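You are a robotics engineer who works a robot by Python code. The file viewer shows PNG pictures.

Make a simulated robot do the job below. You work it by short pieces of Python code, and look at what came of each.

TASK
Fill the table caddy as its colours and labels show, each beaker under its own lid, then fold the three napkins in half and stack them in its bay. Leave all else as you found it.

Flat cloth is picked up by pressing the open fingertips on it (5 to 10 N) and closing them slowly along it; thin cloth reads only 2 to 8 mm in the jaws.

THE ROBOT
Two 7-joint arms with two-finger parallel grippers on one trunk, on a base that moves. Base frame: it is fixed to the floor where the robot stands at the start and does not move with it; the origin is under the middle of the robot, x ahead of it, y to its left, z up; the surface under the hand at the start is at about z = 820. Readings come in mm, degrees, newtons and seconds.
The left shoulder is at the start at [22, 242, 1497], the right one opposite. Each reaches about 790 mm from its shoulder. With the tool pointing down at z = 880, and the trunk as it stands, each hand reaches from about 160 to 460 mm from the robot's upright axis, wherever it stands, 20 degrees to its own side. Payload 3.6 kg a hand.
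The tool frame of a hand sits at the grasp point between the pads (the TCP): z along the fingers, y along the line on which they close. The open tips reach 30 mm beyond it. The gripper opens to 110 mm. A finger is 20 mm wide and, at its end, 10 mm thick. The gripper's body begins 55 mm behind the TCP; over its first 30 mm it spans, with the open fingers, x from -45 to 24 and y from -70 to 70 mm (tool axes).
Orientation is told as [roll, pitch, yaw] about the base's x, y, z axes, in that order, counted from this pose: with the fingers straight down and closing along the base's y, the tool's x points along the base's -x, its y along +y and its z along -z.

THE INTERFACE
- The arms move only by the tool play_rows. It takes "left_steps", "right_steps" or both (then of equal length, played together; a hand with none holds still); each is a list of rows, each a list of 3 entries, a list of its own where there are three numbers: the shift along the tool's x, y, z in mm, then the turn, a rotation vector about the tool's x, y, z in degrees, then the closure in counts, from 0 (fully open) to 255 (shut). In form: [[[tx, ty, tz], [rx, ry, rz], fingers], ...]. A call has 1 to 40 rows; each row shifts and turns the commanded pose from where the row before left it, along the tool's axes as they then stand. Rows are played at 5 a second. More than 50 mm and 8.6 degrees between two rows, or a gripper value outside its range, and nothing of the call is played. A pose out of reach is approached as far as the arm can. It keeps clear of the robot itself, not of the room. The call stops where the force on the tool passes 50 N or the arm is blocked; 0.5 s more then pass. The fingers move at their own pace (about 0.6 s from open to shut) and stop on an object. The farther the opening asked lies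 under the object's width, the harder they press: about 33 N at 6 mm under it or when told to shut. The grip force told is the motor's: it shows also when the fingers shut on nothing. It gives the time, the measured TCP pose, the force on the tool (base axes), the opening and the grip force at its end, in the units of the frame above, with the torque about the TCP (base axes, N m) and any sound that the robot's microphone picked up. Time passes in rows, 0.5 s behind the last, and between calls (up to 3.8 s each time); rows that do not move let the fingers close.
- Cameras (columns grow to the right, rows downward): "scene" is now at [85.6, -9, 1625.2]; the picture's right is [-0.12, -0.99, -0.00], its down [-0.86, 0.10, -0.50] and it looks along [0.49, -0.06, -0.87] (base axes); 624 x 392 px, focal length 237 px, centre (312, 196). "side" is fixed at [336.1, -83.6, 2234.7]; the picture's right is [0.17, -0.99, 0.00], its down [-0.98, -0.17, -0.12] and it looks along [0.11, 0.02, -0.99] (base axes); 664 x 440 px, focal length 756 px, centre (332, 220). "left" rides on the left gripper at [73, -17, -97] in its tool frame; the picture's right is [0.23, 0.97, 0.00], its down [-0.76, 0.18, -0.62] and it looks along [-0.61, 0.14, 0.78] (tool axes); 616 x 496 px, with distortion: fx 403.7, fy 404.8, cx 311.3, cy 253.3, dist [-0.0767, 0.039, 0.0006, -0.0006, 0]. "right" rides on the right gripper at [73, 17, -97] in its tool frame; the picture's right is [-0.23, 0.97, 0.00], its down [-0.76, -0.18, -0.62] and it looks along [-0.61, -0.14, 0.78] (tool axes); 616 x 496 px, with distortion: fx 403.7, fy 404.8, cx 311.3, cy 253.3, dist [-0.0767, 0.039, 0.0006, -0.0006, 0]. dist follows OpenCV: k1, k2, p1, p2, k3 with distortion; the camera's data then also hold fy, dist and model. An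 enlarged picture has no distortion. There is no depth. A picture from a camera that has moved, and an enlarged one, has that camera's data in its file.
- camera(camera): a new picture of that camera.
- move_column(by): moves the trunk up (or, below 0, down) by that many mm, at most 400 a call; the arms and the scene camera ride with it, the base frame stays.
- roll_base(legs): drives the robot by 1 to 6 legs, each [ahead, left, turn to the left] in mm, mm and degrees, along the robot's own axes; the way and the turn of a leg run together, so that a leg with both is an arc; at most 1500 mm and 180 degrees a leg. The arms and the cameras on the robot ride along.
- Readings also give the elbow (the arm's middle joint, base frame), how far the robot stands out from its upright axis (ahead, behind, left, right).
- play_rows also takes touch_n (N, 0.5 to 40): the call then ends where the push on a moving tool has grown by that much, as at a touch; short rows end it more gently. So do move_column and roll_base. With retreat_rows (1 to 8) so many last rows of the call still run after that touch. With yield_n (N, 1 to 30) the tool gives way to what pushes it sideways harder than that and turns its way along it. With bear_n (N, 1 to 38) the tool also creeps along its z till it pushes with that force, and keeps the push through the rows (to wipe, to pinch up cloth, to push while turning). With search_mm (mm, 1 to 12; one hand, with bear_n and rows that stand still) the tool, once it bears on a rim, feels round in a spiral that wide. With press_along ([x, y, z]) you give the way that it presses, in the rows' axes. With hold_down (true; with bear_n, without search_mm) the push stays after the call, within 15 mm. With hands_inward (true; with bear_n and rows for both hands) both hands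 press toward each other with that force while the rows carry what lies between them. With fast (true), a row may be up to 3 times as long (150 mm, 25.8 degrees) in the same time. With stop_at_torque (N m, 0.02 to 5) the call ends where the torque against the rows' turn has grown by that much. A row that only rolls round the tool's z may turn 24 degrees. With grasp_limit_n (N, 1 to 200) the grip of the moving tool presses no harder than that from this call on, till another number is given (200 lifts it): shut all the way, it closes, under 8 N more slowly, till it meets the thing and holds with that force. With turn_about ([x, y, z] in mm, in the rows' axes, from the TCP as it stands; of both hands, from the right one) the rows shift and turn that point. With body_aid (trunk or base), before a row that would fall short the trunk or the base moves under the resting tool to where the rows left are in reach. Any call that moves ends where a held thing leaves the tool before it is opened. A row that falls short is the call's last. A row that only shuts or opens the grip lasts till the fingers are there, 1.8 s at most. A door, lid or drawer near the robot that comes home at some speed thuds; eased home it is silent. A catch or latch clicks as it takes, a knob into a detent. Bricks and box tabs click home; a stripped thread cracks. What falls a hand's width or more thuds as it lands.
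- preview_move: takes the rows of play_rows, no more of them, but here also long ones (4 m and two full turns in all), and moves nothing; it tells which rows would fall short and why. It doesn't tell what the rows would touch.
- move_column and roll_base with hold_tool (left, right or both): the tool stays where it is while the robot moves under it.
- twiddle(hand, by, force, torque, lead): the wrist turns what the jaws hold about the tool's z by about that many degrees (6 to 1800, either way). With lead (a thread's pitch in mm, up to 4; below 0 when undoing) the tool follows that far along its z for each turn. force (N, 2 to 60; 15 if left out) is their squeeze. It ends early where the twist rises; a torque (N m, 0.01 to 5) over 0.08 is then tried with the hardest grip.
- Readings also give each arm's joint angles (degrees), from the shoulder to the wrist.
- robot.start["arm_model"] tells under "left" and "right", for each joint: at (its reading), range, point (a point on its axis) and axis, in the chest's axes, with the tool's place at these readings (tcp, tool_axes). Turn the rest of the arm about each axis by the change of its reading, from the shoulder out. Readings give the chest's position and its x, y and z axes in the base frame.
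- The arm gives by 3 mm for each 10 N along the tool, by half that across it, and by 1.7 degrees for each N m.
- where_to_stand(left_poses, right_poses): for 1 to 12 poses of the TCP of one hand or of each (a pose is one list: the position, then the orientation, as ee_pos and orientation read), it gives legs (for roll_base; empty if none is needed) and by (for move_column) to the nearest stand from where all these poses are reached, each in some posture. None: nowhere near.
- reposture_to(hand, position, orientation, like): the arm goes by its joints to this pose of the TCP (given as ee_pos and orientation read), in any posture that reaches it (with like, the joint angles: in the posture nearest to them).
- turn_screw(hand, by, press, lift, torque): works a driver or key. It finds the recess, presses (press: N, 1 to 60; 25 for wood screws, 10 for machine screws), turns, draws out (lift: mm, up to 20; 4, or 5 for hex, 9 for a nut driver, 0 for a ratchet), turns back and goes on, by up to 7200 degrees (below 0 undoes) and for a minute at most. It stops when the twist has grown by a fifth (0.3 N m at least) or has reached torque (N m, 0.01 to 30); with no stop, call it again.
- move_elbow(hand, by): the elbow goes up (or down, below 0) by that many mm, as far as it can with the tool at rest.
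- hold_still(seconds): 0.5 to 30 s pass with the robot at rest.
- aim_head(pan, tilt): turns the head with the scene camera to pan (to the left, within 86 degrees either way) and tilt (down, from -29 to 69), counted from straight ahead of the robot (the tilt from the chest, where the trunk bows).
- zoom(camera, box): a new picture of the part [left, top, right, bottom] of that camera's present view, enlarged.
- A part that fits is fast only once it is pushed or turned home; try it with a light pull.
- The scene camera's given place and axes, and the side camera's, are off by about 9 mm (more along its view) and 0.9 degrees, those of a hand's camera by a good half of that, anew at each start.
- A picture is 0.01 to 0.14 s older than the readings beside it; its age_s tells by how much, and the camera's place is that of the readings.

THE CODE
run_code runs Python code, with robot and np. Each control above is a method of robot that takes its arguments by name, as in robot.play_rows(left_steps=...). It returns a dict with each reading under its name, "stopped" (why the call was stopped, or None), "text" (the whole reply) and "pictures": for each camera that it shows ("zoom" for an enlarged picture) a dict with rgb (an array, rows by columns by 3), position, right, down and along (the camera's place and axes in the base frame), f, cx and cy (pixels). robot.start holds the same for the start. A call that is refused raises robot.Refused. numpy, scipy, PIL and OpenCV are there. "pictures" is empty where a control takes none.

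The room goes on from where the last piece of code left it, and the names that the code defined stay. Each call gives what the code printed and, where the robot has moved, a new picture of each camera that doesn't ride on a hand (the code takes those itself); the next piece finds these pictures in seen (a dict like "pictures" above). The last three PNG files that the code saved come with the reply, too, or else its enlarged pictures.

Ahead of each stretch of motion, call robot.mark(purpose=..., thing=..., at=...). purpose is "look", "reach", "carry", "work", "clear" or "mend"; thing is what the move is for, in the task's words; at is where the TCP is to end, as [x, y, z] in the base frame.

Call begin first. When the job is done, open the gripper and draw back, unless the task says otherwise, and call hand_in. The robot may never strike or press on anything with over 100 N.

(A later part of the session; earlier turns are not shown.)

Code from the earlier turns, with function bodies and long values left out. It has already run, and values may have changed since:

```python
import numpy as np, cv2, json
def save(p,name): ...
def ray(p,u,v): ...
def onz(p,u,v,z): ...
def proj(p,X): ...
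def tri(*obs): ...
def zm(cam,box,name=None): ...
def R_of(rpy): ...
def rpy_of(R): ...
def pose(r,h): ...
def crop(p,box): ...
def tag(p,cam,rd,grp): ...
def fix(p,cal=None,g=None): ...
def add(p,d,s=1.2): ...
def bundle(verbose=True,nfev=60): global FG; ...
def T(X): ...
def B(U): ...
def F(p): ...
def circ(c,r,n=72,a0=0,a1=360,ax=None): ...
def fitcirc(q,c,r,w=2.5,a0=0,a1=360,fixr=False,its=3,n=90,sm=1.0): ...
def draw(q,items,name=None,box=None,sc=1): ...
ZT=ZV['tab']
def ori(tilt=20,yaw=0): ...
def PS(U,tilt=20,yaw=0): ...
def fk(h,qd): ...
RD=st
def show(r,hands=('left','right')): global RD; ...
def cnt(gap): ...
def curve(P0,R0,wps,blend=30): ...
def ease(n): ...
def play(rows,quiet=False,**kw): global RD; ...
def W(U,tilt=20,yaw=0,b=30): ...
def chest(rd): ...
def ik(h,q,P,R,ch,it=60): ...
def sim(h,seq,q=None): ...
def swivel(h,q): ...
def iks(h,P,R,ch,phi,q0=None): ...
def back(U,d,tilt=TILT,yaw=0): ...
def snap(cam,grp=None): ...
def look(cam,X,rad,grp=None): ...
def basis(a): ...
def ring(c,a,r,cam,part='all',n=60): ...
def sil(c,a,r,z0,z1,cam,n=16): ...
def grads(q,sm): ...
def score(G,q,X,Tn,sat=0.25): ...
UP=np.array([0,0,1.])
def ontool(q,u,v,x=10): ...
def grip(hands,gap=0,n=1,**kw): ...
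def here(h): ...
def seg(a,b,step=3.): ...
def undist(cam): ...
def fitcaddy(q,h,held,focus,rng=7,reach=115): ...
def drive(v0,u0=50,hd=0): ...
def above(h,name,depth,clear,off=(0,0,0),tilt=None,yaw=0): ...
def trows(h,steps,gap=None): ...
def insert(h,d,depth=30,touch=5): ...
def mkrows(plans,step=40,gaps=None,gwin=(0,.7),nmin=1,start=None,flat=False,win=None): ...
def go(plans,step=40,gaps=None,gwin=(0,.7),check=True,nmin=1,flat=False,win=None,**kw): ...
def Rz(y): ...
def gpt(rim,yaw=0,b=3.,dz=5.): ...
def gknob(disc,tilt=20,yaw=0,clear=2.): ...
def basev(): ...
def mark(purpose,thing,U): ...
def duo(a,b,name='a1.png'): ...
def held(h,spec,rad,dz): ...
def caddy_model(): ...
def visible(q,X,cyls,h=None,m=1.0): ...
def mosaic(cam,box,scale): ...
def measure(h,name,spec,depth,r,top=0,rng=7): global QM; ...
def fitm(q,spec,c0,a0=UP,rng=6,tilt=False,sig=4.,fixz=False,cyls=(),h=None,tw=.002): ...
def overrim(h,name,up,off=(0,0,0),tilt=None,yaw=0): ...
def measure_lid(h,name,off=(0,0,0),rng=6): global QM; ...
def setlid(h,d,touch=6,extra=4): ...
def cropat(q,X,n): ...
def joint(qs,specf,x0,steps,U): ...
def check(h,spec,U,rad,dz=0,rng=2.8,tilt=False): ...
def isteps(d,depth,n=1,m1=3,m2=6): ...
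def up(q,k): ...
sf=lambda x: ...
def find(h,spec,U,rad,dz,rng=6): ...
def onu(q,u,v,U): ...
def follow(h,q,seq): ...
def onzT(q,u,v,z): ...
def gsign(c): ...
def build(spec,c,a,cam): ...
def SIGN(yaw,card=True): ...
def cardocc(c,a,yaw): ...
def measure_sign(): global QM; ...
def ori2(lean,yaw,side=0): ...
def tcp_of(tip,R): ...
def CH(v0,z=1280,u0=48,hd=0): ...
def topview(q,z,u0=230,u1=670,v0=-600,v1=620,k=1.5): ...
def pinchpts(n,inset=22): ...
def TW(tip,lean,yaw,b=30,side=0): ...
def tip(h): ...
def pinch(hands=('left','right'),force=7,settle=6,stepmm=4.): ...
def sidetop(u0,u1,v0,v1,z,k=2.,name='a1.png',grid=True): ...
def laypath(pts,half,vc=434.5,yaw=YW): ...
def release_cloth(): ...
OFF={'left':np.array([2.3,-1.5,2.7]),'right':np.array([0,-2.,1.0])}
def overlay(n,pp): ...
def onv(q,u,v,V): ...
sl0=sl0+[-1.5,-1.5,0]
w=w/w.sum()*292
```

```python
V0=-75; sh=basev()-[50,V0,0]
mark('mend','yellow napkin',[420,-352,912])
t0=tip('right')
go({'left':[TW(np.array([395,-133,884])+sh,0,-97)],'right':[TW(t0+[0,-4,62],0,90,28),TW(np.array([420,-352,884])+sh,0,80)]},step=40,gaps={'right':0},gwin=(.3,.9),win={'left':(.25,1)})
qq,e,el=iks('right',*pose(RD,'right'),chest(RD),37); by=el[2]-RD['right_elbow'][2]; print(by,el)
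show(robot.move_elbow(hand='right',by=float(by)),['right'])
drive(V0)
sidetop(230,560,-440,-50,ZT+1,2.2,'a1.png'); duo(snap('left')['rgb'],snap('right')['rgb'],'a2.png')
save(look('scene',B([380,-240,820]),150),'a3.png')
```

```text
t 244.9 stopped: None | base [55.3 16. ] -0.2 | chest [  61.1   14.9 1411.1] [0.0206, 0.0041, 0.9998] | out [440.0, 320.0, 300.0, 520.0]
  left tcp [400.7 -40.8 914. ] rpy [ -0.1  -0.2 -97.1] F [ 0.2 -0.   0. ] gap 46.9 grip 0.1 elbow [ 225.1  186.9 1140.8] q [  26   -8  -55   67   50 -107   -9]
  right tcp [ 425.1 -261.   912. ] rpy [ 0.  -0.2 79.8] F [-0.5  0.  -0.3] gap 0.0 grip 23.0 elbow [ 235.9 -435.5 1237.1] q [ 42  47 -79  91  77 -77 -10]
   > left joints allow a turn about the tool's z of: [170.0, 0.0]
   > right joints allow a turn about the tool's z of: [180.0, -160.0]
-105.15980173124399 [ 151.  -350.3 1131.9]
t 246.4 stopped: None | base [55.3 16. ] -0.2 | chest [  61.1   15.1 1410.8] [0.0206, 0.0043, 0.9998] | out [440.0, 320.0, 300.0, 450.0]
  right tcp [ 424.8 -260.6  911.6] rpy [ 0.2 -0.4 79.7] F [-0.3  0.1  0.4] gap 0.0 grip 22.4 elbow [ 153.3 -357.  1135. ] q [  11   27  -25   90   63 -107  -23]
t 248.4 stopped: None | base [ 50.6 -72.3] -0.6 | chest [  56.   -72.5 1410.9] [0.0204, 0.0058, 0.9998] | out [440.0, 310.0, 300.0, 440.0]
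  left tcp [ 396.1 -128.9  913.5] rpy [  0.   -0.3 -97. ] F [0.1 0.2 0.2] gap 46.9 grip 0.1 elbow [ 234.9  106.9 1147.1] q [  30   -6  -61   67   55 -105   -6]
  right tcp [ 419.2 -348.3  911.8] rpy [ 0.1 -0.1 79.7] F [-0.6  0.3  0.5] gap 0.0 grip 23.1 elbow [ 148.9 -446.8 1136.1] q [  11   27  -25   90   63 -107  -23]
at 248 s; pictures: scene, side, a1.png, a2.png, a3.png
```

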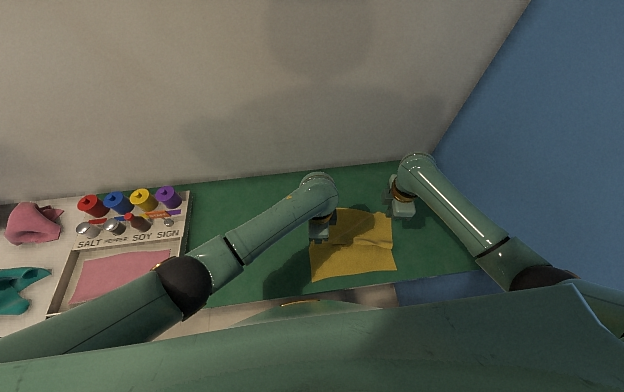

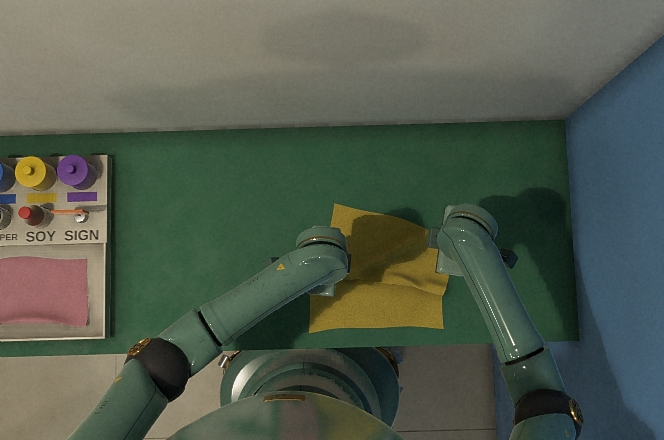

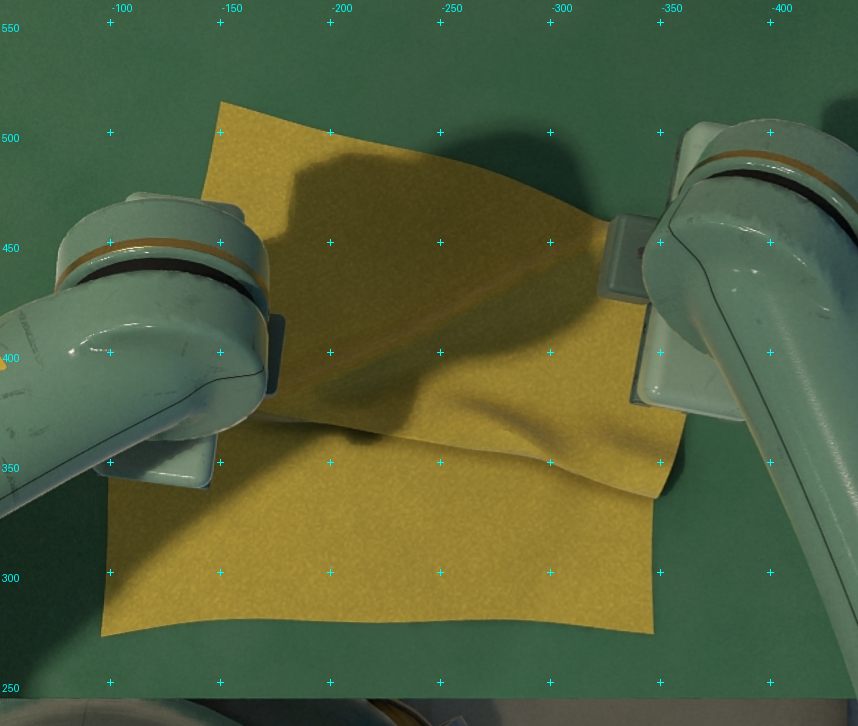

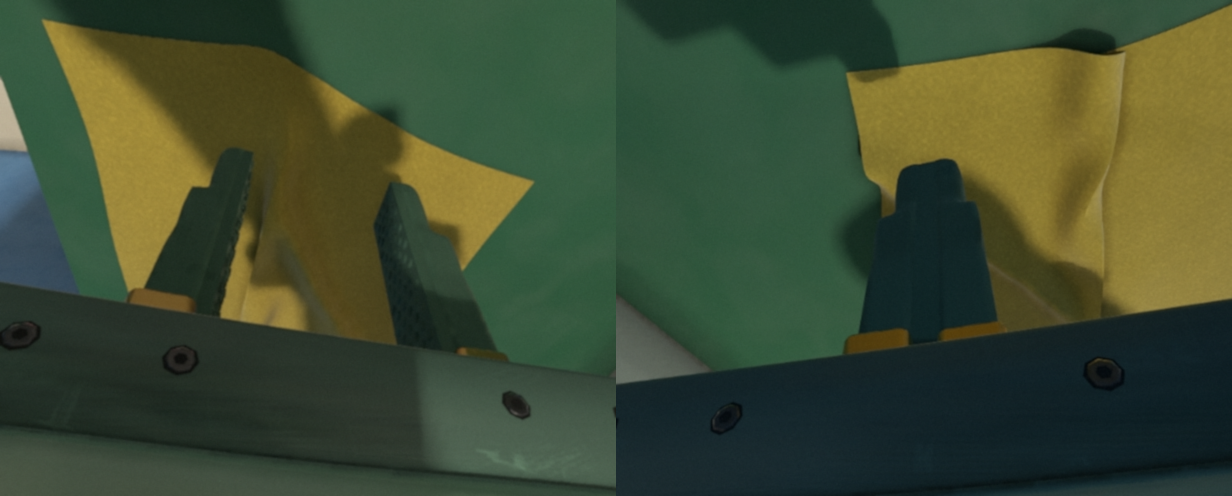

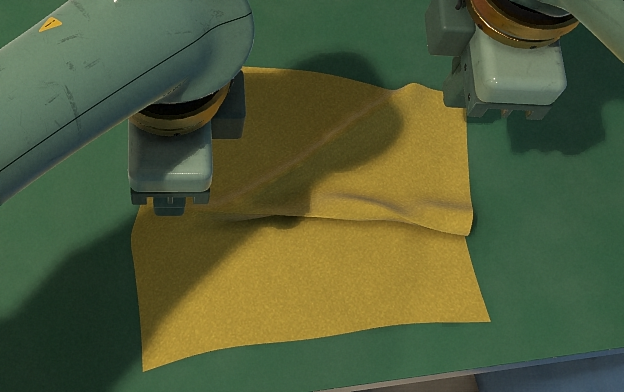

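```python
p0=np.array([412,-351,821.5])
mark('mend','yellow napkin',[502,-325,848])
go({'right':[TW(p0,0,80)]},step=22)
P,R=pose(RD,'right')
rows,_=mkrows({'right':[TW([457,-343,821.5],0,88,20),TW([502,-324,821.5],0,96)]},step=11,start={'right':(tcp_of(p0,ori2(0,80)),ori2(0,80))})
rows['right_steps']=[[[0,0,0],[0,0,0],255]]*4+rows['right_steps']
play(rows,bear_n=5)
sidetop(230,560,-440,-50,ZT+1,2.2,'a1.png'); duo(snap('left')['rgb'],snap('right')['rgb'],'a2.png')
save(look('scene',B([390,-230,820]),150),'a3.png')
```

```text
t 249.6 stopped: None | base [ 50.6 -72.1] -0.6 | chest [  55.9  -74.4 1411. ] [0.0207, 0.004, 0.9998] | out [430.0, 310.0, 300.0, 430.0]
  right tcp [ 412.  -351.8  850.9] rpy [ 0.1 -0.2 79.8] F [-0.7 -0.1  0.1] gap 0.0 grip 22.7 elbow [ 148.2 -434.4 1129.9] q [ 11  25 -28  78  55 -92 -32]
   > right joints allow a turn about the tool's z of: [160.0, -150.0]
t 253.2 stopped: None | base [ 50.6 -72.1] -0.6 | chest [  55.3  -74.5 1411.2] [0.0201, 0.0041, 0.9998] | out [520.0, 310.0, 300.0, 380.0]
  right tcp [ 501.9 -325.4  848.1] rpy [ 0.1 -0.1 96.1] F [-3.2 -1.   4.1] gap 0.0 grip 22.3 elbow [ 243.8 -382.  1155.9] q [ 30  15 -34  51  54 -84 -56]
   > right joints allow a turn about the tool's z of: [260.0, -120.0]
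at 253 s; pictures: scene, side, a1.png, a2.png, a3.png
```

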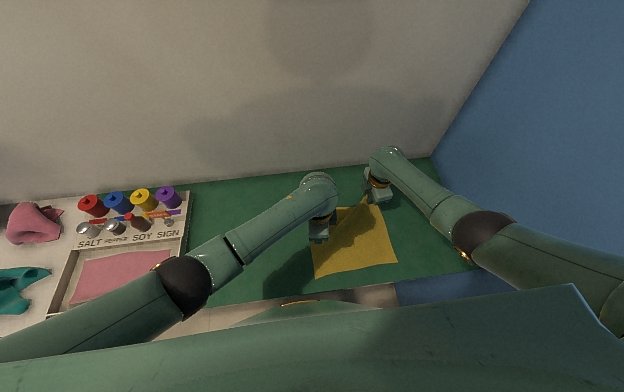

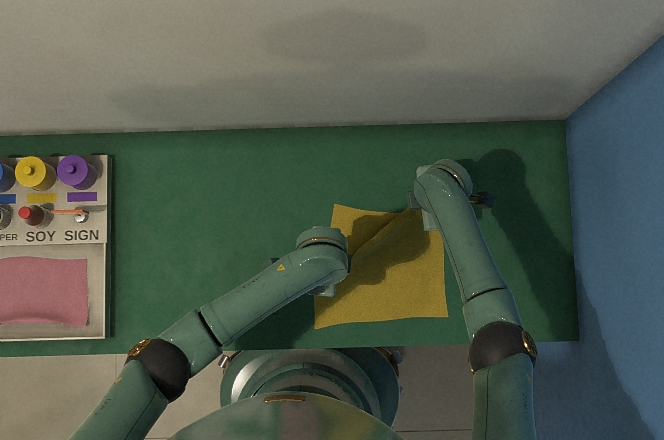

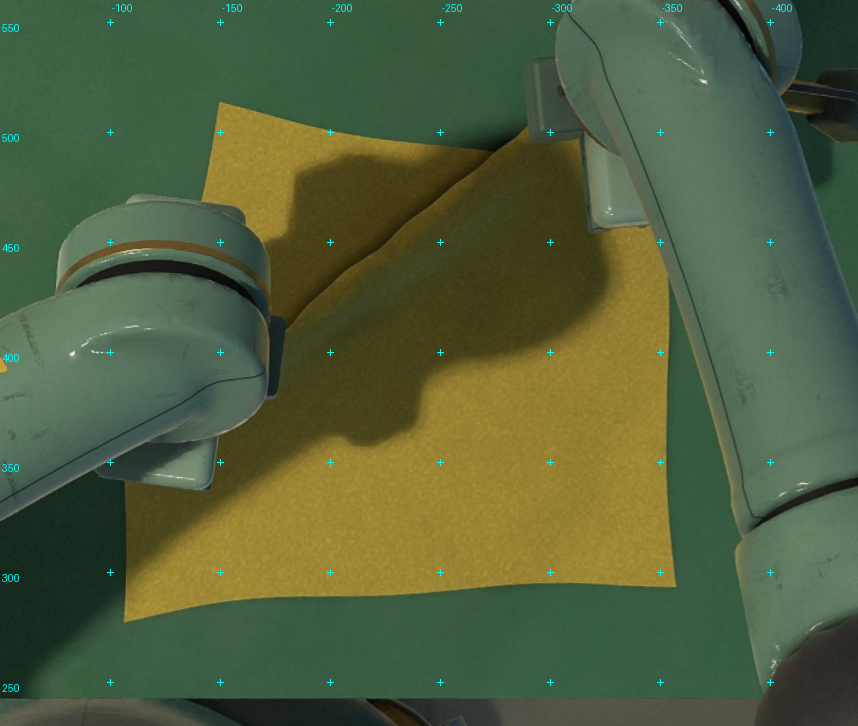

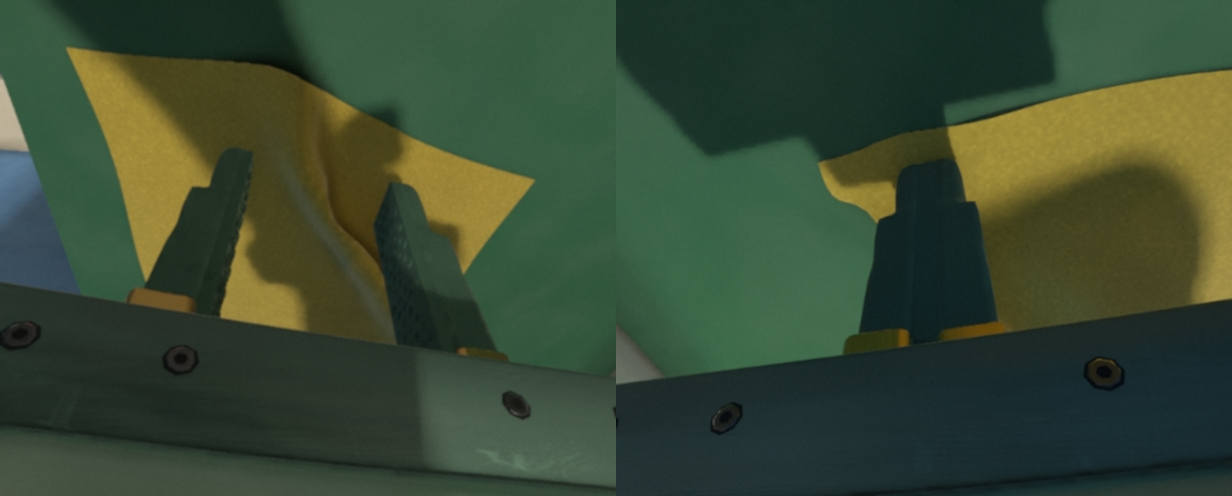

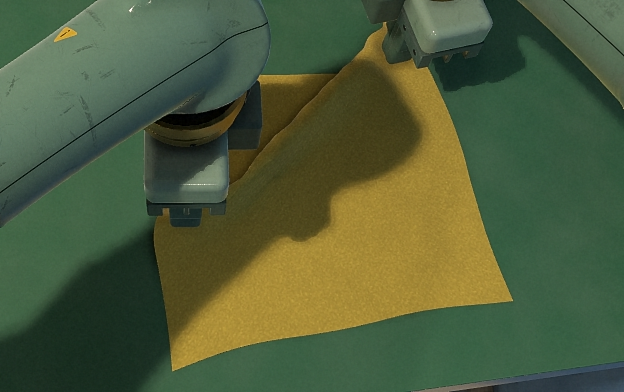

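```python
def TT(tp,tilt,yaw,b=20): R=ori(tilt,yaw); return (B(tp)-30*R[:,2],R,b)
LT=32; zc=820+10*np.sin(np.radians(LT))+3
a0=np.array([474,-183,zc]); a1=a0+[21,47,0]
mark('mend','yellow napkin',a1+[-12,10,25])
go({'left':[TT(a0+[-8,8,32],LT,-62),TT(a0,LT,-60)]},step=30,gaps={'left':0},gwin=(0,.6))
rows,_=mkrows({'left':[TT(a0+[13,23,0],LT,-50),TT(a1,LT,-39)]},step=16)
rows['left_steps']=[[[0,0,0],[0,0,0],255]]*4+rows['left_steps']
print(robot.preview_move(**rows)['text'])
play(rows,bear_n=4.5,press_along=[float(x) for x in ori(LT,0).T@-UP])
print(tip('left'))
sidetop(230,570,-420,-30,ZT+1,2.2,'a1.png'); duo(snap('left')['rgb'],snap('right')['rgb'],'a2.png')
save(look('scene',B([400,-220,820]),150),'a3.png')
```

```text
t 256.0 stopped: None | base [ 50.6 -72.1] -0.6 | chest [  55.4  -74.4 1411.2] [0.0201, 0.0042, 0.9998] | out [520.0, 310.0, 300.0, 380.0]
  left tcp [ 466.4 -168.4  854. ] rpy [ -0.1 -32.1 -59.8] F [0.  0.1 0.4] gap 0.0 grip 25.6 elbow [ 228.5   96.3 1146. ] q [ 28  -9 -53  44  41 -44 -11]
   > left joints allow a turn about the tool's z of: [220.0, 0.0]
every row is in reach
t 259.1 stopped: None | base [ 50.6 -72.1] -0.6 | chest [  55.1  -74.7 1411.2] [0.02, 0.0039, 0.9998] | out [520.0, 310.0, 300.0, 380.0]
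  left tcp [ 482.8 -128.2  850.1] rpy [  0.1 -32.3 -39.6] F [-0.6 -2.7  4.6] gap 0.0 grip 25.9 elbow [ 204.4  107.5 1131. ] q [ 22  -7 -45  51  20 -45  15]
   > left joints allow a turn about the tool's z of: [270.0, 0.0]
[ 495.2 -138.4  824.7]
at 259 s; pictures: scene, side, a1.png, a2.png, a3.png
```

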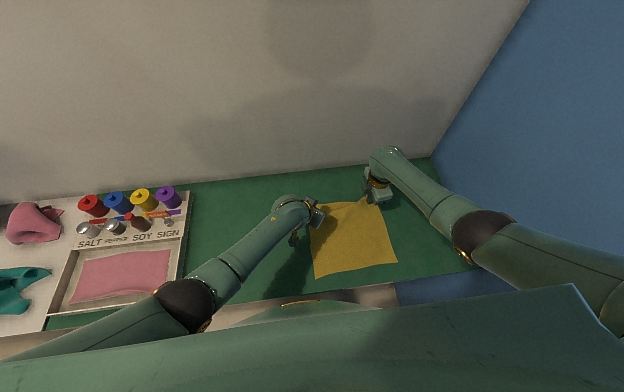

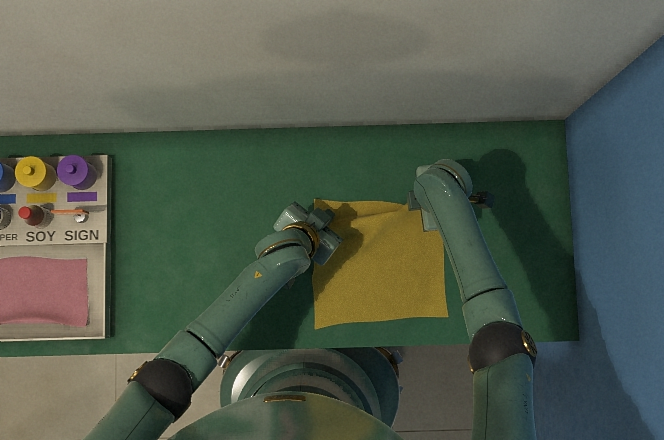

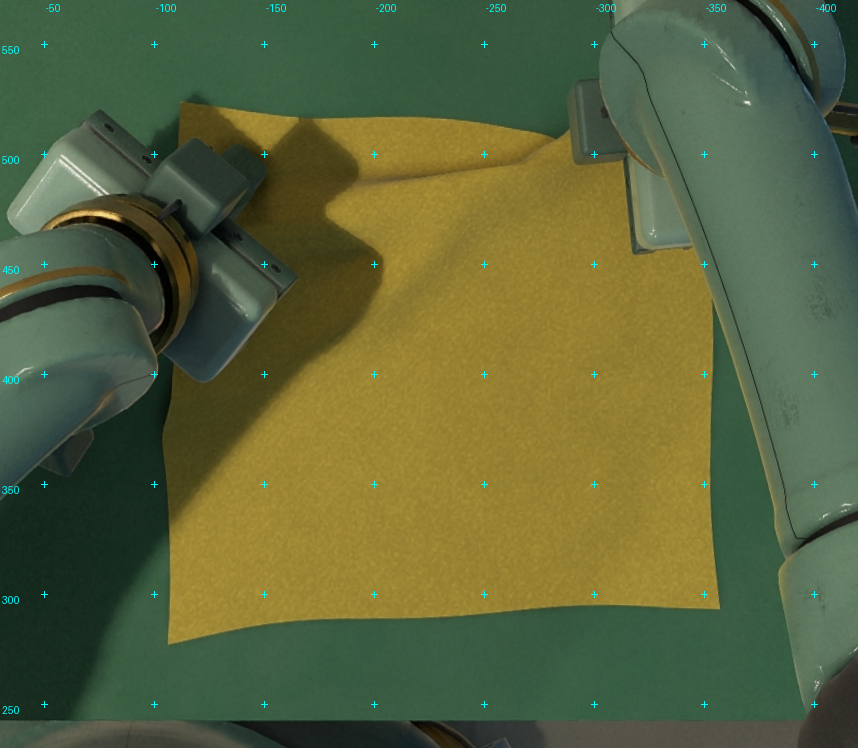

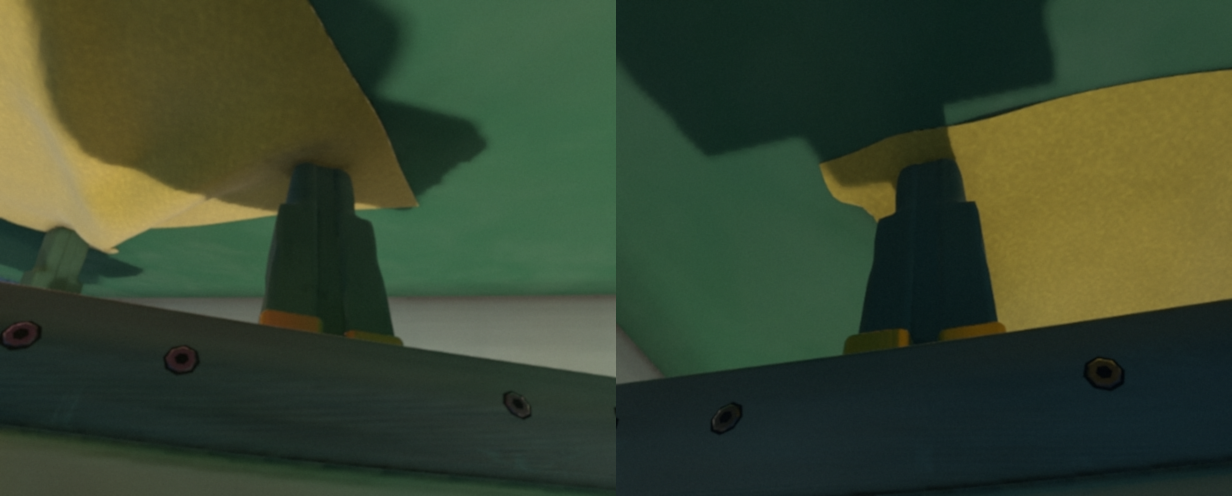

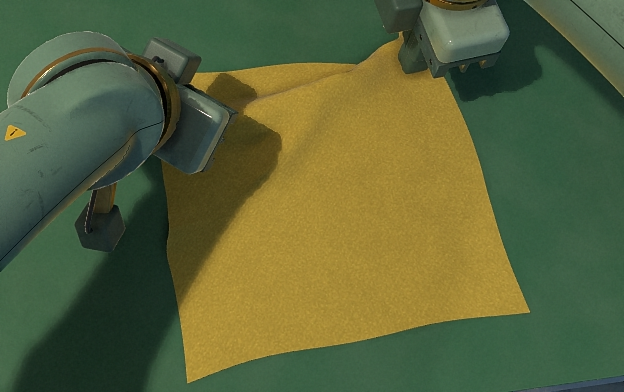

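```python
yl=np.array([403.5,-131,817.7]); yr=np.array([421.5,-332,817.7]); yy=4.0
mark('reach','yellow napkin',yl+OFF['left']+[0,0,92])
go({'left':[TT(tip('left')+[-4,3,45],LT-3,-42),TW(yl+OFF['left']+[0,0,62],0,-90+yy)],'right':[TW(tip('right')+[-3,0,45],0,96,20),TW(yr+OFF['right']+[0,0,62],0,90+yy)]},step=36,gaps={'left':46,'right':46},gwin=(.3,.9))
sidetop(230,570,-420,-30,ZT+1,2.2,'a1.png')
ql=fix(snap('left')); qr=fix(snap('right'))
duo(np.array(draw(ql,[circ(B(yl+OFF['left']*[1,1,0]),22,30)[0]])),np.array(draw(qr,[circ(B(yr+OFF['right']*[1,1,0]),22,30)[0]])),'a2.png')
save(look('scene',B([400,-220,820]),150),'a3.png')
```

```text
t 261.9 stopped: None | base [ 50.6 -72.1] -0.6 | chest [  55.8  -74.5 1411. ] [0.0206, 0.0042, 0.9998] | out [440.0, 310.0, 300.0, 450.0]
  left tcp [ 406.6 -131.6  909.9] rpy [ -0.2   0.1 -85.5] F [0.  0.  0.1] gap 46.2 grip 0.0 elbow [ 230.7   92.7 1148. ] q [  29   -9  -56   63   50 -104    1]
  right tcp [ 421.3 -334.   910.3] rpy [-0.2 -0.1 94.2] F [-0.5  0.2  0. ] gap 45.9 grip 0.0 elbow [ 156.  -446.2 1138. ] q [  13   27  -29   90   63 -106  -35]
   > left joints allow a turn about the tool's z of: [180.0, 0.0]
   > right joints allow a turn about the tool's z of: [160.0, -140.0]
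at 262 s; pictures: scene, side, a1.png, a2.png, a3.png
```

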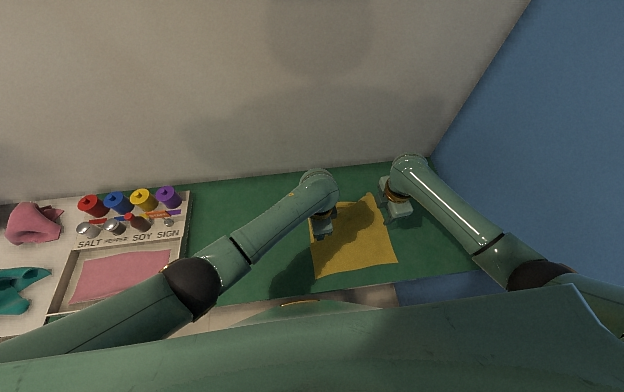

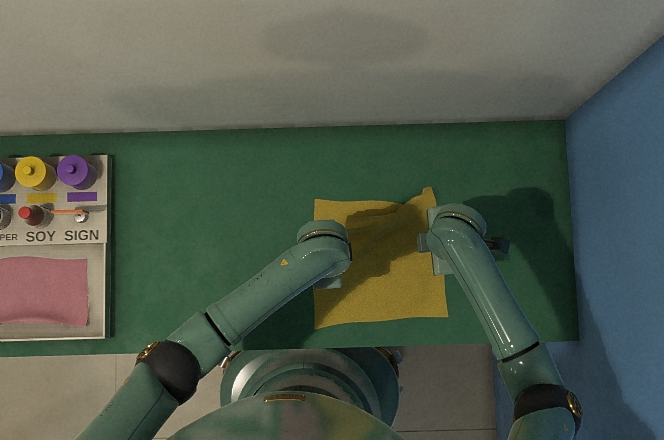

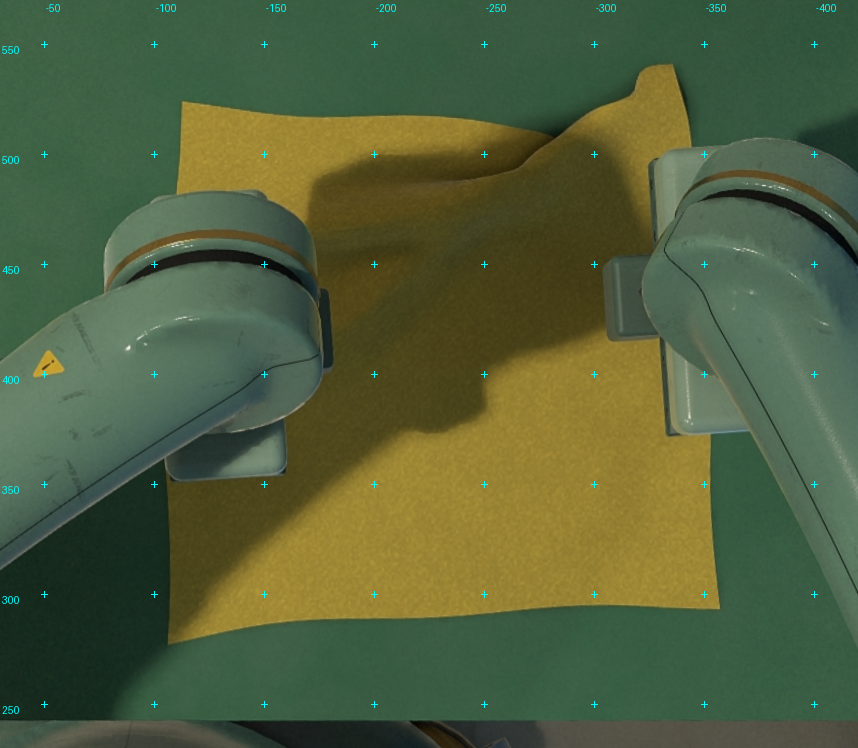

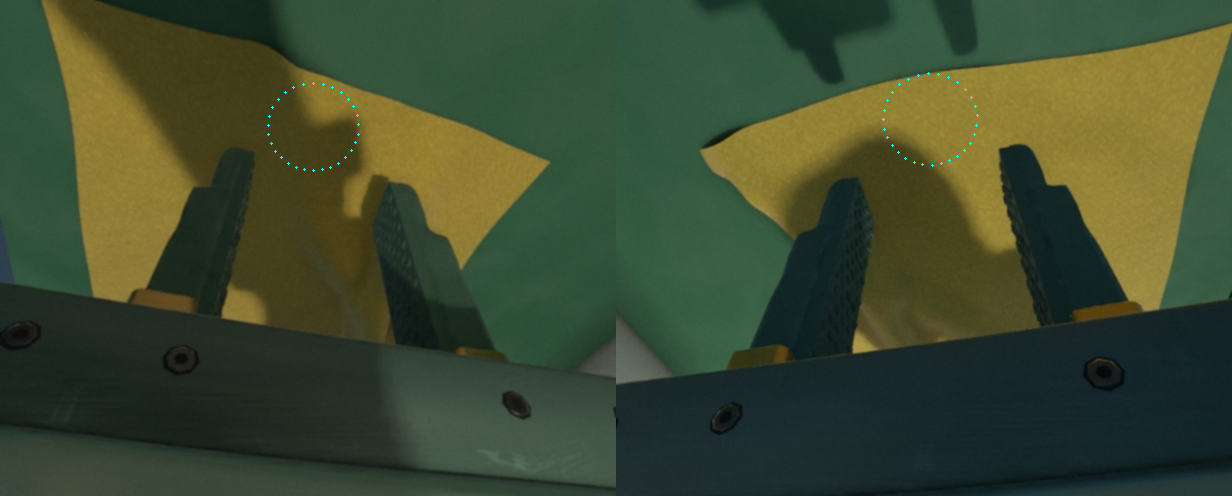

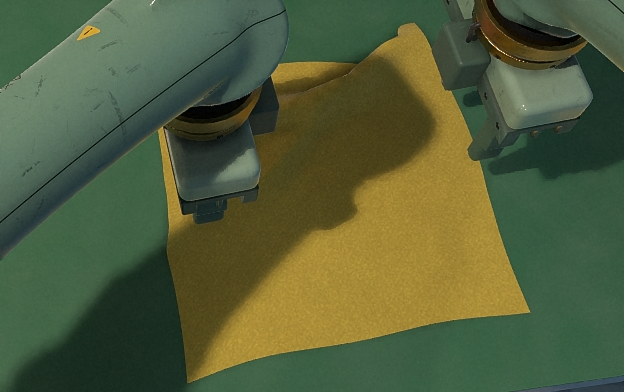

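```python
yl=np.array([400.5,-127.5,817.7]); yr=np.array([421,-332,817.7]); yy=4.5
mark('reach','yellow napkin',yl+OFF['left']+[0,0,33])
go({'left':[TW(yl+OFF['left']+[0,0,3],0,-90+yy-2)],'right':[TW(yr+OFF['right']+[0,0,3],0,90+yy-1)]},step=22)
mark('work','yellow napkin',yl+OFF['left']+[0,0,30])
r=pinch(settle=5)
duo(snap('left')['rgb'],snap('right')['rgb'],'a2.png')
sidetop(230,570,-420,-30,ZT+1,2.2,'a1.png')
save(look('scene',B([400,-220,820]),150),'a3.png')
```

```text
t 263.4 stopped: None | base [ 50.6 -72.1] -0.6 | chest [  55.9  -74.6 1411.3] [0.0206, 0.004, 0.9998] | out [440.0, 310.0, 300.0, 430.0]
  left tcp [ 402.3 -128.7  853.5] rpy [  0.1   0.3 -87.5] F [-0.1  0.   0.4] gap 46.2 grip 0.1 elbow [ 239.7   81.6 1158. ] q [ 32 -11 -64  47  49 -86  -7]
  right tcp [ 421.4 -333.9  851. ] rpy [ 0.2  0.1 93.4] F [-0.6 -0.2  0.6] gap 45.9 grip 0.1 elbow [ 163.1 -427.6 1131.9] q [ 14  24 -32  76  55 -92 -43]
   > left joints allow a turn about the tool's z of: [170.0, 0.0]
   > right joints allow a turn about the tool's z of: [170.0, -140.0]
t 272.7 stopped: None | base [ 50.6 -72.1] -0.6 | chest [  54.4  -74.1 1411.5] [0.0194, 0.0041, 0.9998] | out [440.0, 310.0, 300.0, 430.0]
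  left tcp [ 401.2 -129.4  850. ] rpy [ -0.1   0.  -87.6] F [-3.1  0.5  6.8] gap 2.4 grip 8.3 elbow [ 240.2   78.4 1159.1] q [ 32 -12 -64  45  48 -84  -9]
  right tcp [ 420.9 -334.   848.1] rpy [ 0.2  0.2 93.4] F [-2.2 -0.2  8.9] gap 2.0 grip 18.8 elbow [ 164.5 -425.4 1132.1] q [ 14  23 -32  76  54 -91 -44]
   > left joints allow a turn about the tool's z of: [170.0, 0.0]
   > right joints allow a turn about the tool's z of: [170.0, -140.0]
tips [array([ 401.2, -129.4,  820. ]), array([ 420.8, -334.1,  818.1])]
at 273 s; pictures: scene, side, a2.png, a1.png, a3.png
```

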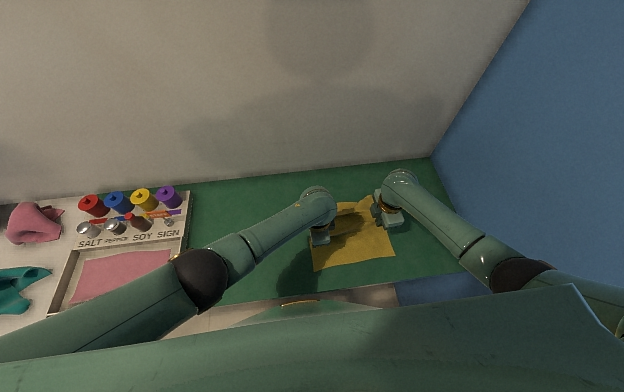

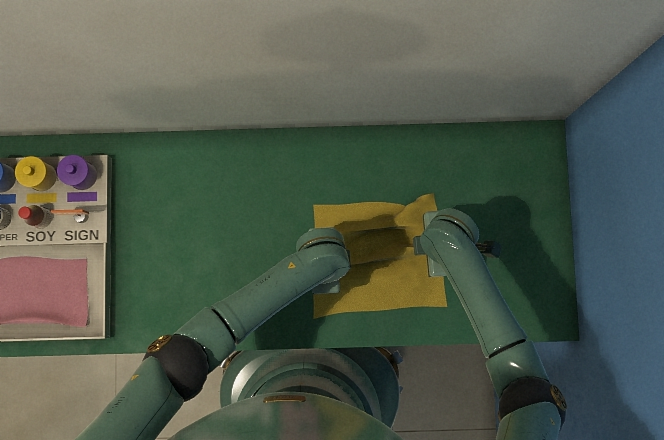

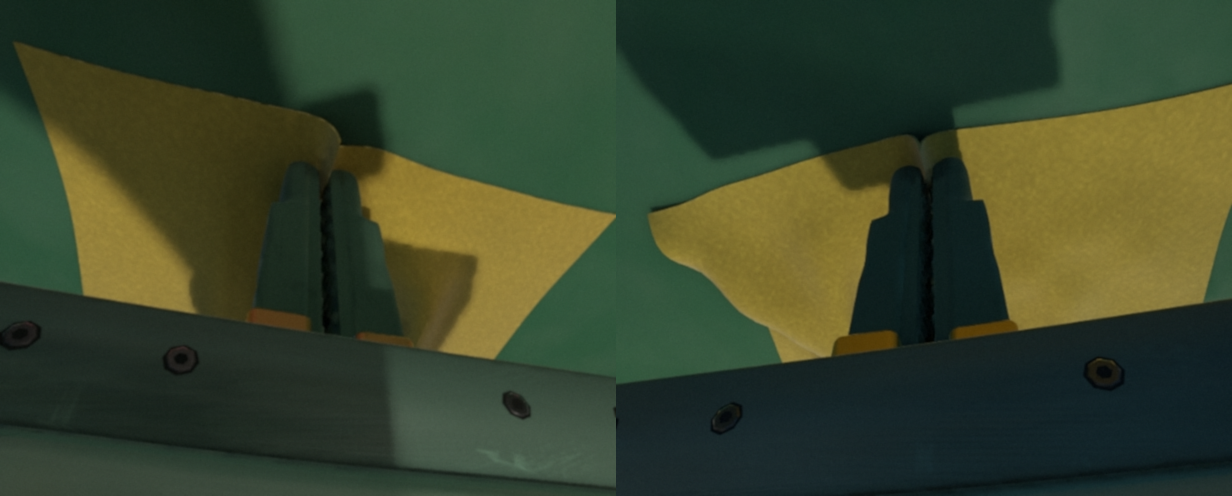

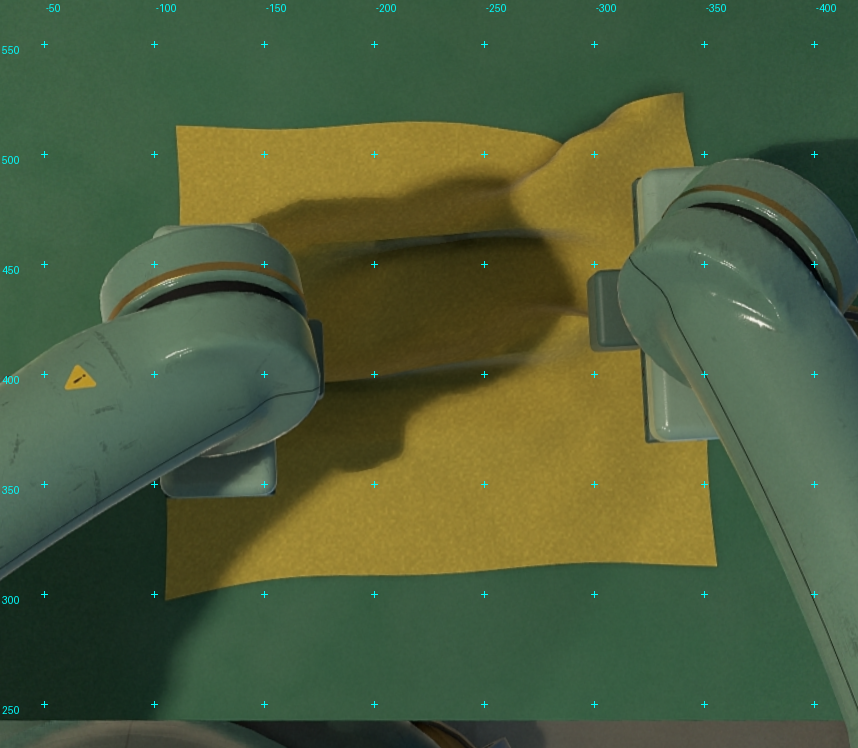

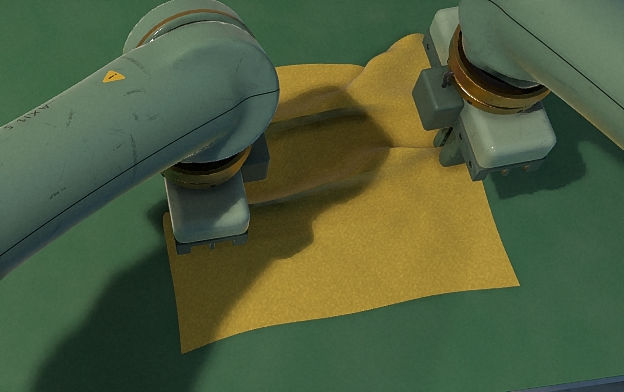

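```python
tl,tr=tip('left'),tip('right'); HALF=np.linalg.norm((tl-tr)[:2])/2+1.5; print(HALF)
vb=basev()[1]
mark('work','yellow napkin',[405,vb+HALF,1016])
go({'left':[TW(tl+[0,1,148],0,-87,40),TW([406.2,vb+HALF,988],0,-90)],'right':[TW(tr+[0,-1,150],0,93,40),TW([403.8,vb-HALF,986],0,90)]},step=20)
duo(snap('left')['rgb'],snap('right')['rgb'],'a1.png')
save(look('scene',B([405,vb,930]),120),'a2.png')
```

```text
104.34640725512602
t 277.3 stopped: None | base [ 50.6 -72.1] -0.6 | chest [  55.9  -74.4 1411.3] [0.0206, 0.0042, 0.9998] | out [420.0, 310.0, 380.0, 370.0]
  left tcp [ 407.8   32.2 1016. ] rpy [  0.    0.4 -90. ] F [ 0.  -0.9  0.1] gap 2.4 grip 7.7 elbow [ 213.6  235.3 1138. ] q [  24   16  -44  105   82 -140   14]
  right tcp [ 403.1 -177.8 1013. ] rpy [-0.2 -0.4 90.2] F [-0.4  0.9  0.2] gap 2.0 grip 19.0 elbow [ 200.9 -374.2 1130. ] q [  21   14  -42  105   80 -141   11]
   > left joints allow a turn about the tool's z of: [180.0, -150.0]
   > right joints allow a turn about the tool's z of: [120.0, -180.0]
at 278 s; pictures: scene, side, a1.png, a2.png
```

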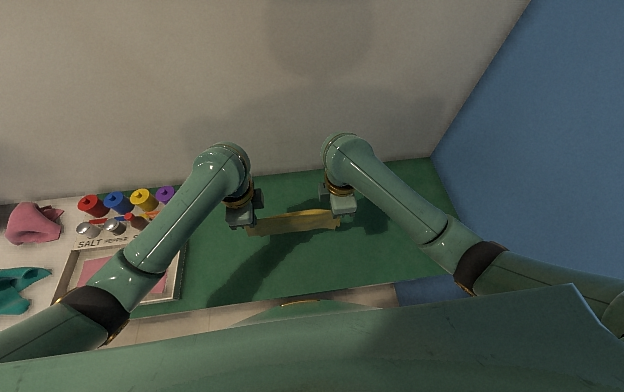

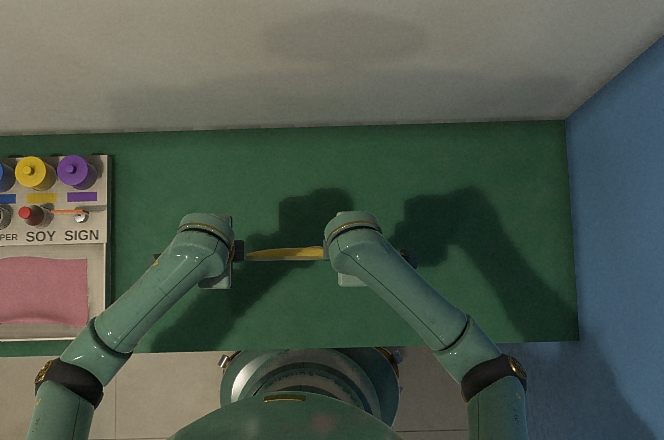

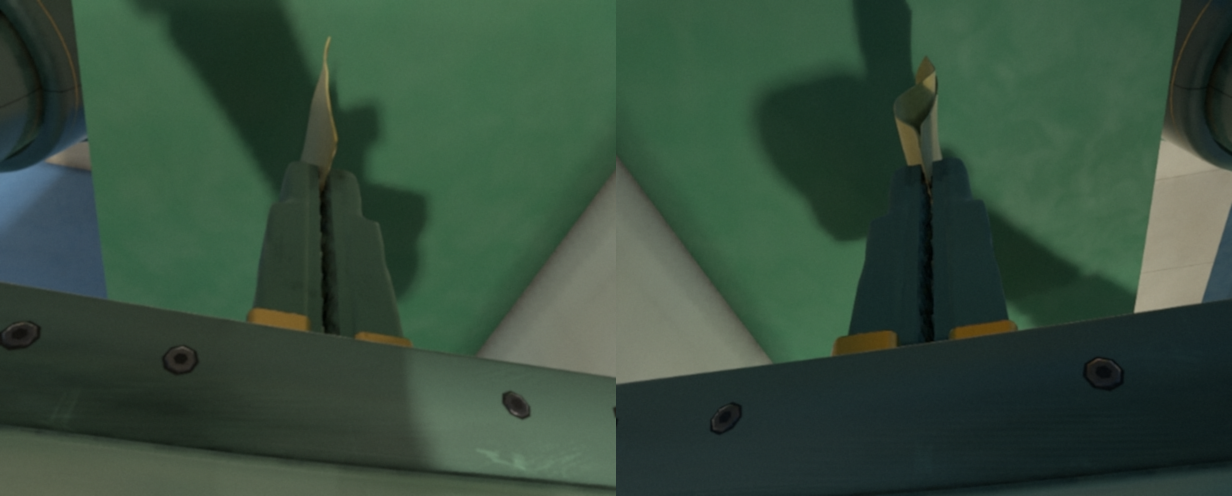

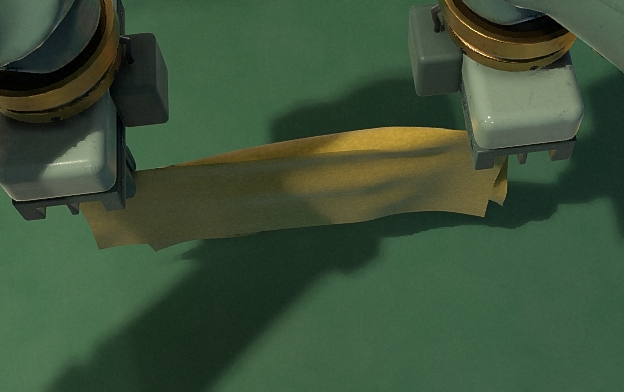

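```python
import inspect
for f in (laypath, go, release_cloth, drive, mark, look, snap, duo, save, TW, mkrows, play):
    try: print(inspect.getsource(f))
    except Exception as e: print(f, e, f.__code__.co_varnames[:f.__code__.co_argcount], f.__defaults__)
print(tip('left'), tip('right'), basev())
a=snap('scene'); b=snap('left'); c=snap('right')
save(a,'s.png'); duo(b,c,'d.png')
```

```text
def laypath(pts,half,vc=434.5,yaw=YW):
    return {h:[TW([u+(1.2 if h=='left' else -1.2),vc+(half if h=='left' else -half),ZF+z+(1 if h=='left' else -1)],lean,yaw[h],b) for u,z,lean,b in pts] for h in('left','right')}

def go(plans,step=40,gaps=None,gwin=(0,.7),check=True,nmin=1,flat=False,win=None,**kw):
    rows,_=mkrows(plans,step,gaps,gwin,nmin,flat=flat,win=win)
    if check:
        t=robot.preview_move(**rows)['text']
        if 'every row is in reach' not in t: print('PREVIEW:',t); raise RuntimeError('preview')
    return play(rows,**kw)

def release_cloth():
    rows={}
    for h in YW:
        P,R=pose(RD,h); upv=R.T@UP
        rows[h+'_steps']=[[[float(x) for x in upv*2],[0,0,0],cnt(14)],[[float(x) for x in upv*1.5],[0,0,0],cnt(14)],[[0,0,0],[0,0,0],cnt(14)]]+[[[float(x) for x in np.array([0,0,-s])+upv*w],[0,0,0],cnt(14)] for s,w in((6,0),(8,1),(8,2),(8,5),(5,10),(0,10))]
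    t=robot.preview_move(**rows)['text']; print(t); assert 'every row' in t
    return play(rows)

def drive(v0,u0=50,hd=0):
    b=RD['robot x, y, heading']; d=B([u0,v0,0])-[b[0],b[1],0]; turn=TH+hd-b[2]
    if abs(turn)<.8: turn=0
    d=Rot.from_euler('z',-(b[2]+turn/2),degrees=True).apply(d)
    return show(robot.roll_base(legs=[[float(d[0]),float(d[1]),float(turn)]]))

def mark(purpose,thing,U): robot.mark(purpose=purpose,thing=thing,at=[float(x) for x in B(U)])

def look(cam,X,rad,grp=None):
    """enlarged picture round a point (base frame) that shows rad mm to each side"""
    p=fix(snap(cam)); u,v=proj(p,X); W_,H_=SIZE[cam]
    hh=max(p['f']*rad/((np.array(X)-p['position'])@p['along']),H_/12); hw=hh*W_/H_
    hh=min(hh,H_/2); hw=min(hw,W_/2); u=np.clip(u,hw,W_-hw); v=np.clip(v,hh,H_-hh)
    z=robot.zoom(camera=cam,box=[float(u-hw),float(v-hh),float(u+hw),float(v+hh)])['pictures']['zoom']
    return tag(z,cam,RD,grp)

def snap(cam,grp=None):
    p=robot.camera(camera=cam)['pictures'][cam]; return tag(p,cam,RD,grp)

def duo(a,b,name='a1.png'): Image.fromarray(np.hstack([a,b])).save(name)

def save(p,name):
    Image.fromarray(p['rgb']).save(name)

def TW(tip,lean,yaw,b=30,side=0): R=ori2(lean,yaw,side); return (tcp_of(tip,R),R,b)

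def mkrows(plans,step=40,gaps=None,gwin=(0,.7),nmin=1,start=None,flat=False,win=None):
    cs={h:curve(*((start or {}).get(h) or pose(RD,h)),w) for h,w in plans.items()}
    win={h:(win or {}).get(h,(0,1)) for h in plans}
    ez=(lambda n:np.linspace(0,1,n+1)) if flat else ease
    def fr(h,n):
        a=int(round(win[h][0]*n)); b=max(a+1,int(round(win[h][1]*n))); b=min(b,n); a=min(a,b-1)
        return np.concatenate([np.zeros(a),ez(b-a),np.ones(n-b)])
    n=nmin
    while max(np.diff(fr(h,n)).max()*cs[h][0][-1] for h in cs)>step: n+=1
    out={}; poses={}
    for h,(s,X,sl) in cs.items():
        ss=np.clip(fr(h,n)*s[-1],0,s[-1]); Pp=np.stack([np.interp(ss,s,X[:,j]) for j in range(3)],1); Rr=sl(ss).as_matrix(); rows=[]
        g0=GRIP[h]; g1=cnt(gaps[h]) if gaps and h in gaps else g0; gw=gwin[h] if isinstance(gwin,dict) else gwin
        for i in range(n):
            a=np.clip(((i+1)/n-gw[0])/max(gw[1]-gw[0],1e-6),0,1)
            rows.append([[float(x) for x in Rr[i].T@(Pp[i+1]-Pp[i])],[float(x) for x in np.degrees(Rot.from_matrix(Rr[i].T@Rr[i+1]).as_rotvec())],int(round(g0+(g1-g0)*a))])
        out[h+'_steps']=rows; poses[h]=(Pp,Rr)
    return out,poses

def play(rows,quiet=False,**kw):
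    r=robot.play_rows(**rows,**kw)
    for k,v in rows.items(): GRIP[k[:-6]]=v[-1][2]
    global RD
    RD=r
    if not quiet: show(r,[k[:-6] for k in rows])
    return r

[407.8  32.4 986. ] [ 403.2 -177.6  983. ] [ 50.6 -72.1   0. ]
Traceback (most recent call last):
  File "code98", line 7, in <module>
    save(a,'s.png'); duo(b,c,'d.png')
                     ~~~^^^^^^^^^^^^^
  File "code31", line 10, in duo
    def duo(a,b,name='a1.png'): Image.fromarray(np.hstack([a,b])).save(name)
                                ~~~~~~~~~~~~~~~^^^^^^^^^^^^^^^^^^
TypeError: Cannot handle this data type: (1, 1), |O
at 278 s; pictures: s.png
```

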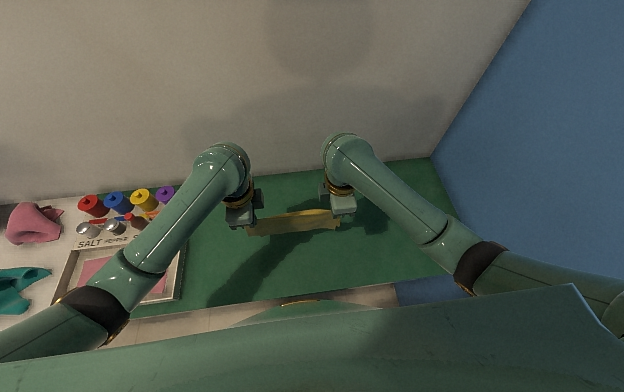

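```python
duo(b['rgb'],c['rgb'],'d.png')
z=look('scene',B([405,-72,930]),130); save(z,'s.png')
z2=look('side',B([405,-72,950]),130); save(z2,'t.png')
print(RD['text'])
```

```text
time: 277.3
left_ee_pos: [392.6, 114.9, 1016.0]
left_orientation: [0.0, 0.4, -78.2]
left_force: [0.2, -0.9, 0.1]
left_torque: [-0.01, -0.01, 0.02]
left_finger_gap: 2.4
left_grip_force: 7.7
left_joint angles: [23.8, 16.3, -43.8, 104.9, 82.5, -140.3, 13.5]
left_elbow: [161.0, 274.0, 1138.0]
right_ee_pos: [430.9, -91.6, 1013.0]
right_orientation: [-0.2, -0.4, 102.0]
right_force: [-0.6, 0.8, 0.2]
right_torque: [0.03, -0.05, 0.0]
right_finger_gap: 2.0
right_grip_force: 19.0
right_joint angles: [21.4, 14.0, -41.6, 105.2, 80.0, -141.1, 11.1]
right_elbow: [273.2, -325.2, 1130.0]
left joints allow a turn about the tool's z of: [180.0, -150.0]
right joints allow a turn about the tool's z of: [120.0, -180.0]
trunk travel left (down, up): [-524.0, 239.0]
robot x, y, heading: [64.3, -60.2, 11.2]
stands out: [420.0, 310.0, 380.0, 370.0]
chest position: [69.9, -61.4, 1411.3]
chest axes: [[0.9796, 0.1997, -0.021], [-0.1998, 0.9798, 0.0], [0.0206, 0.0042, 0.9998]]
head pan, tilt: [-6.9, 60.1]
at 278 s; pictures: d.png, s.png, t.png
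```

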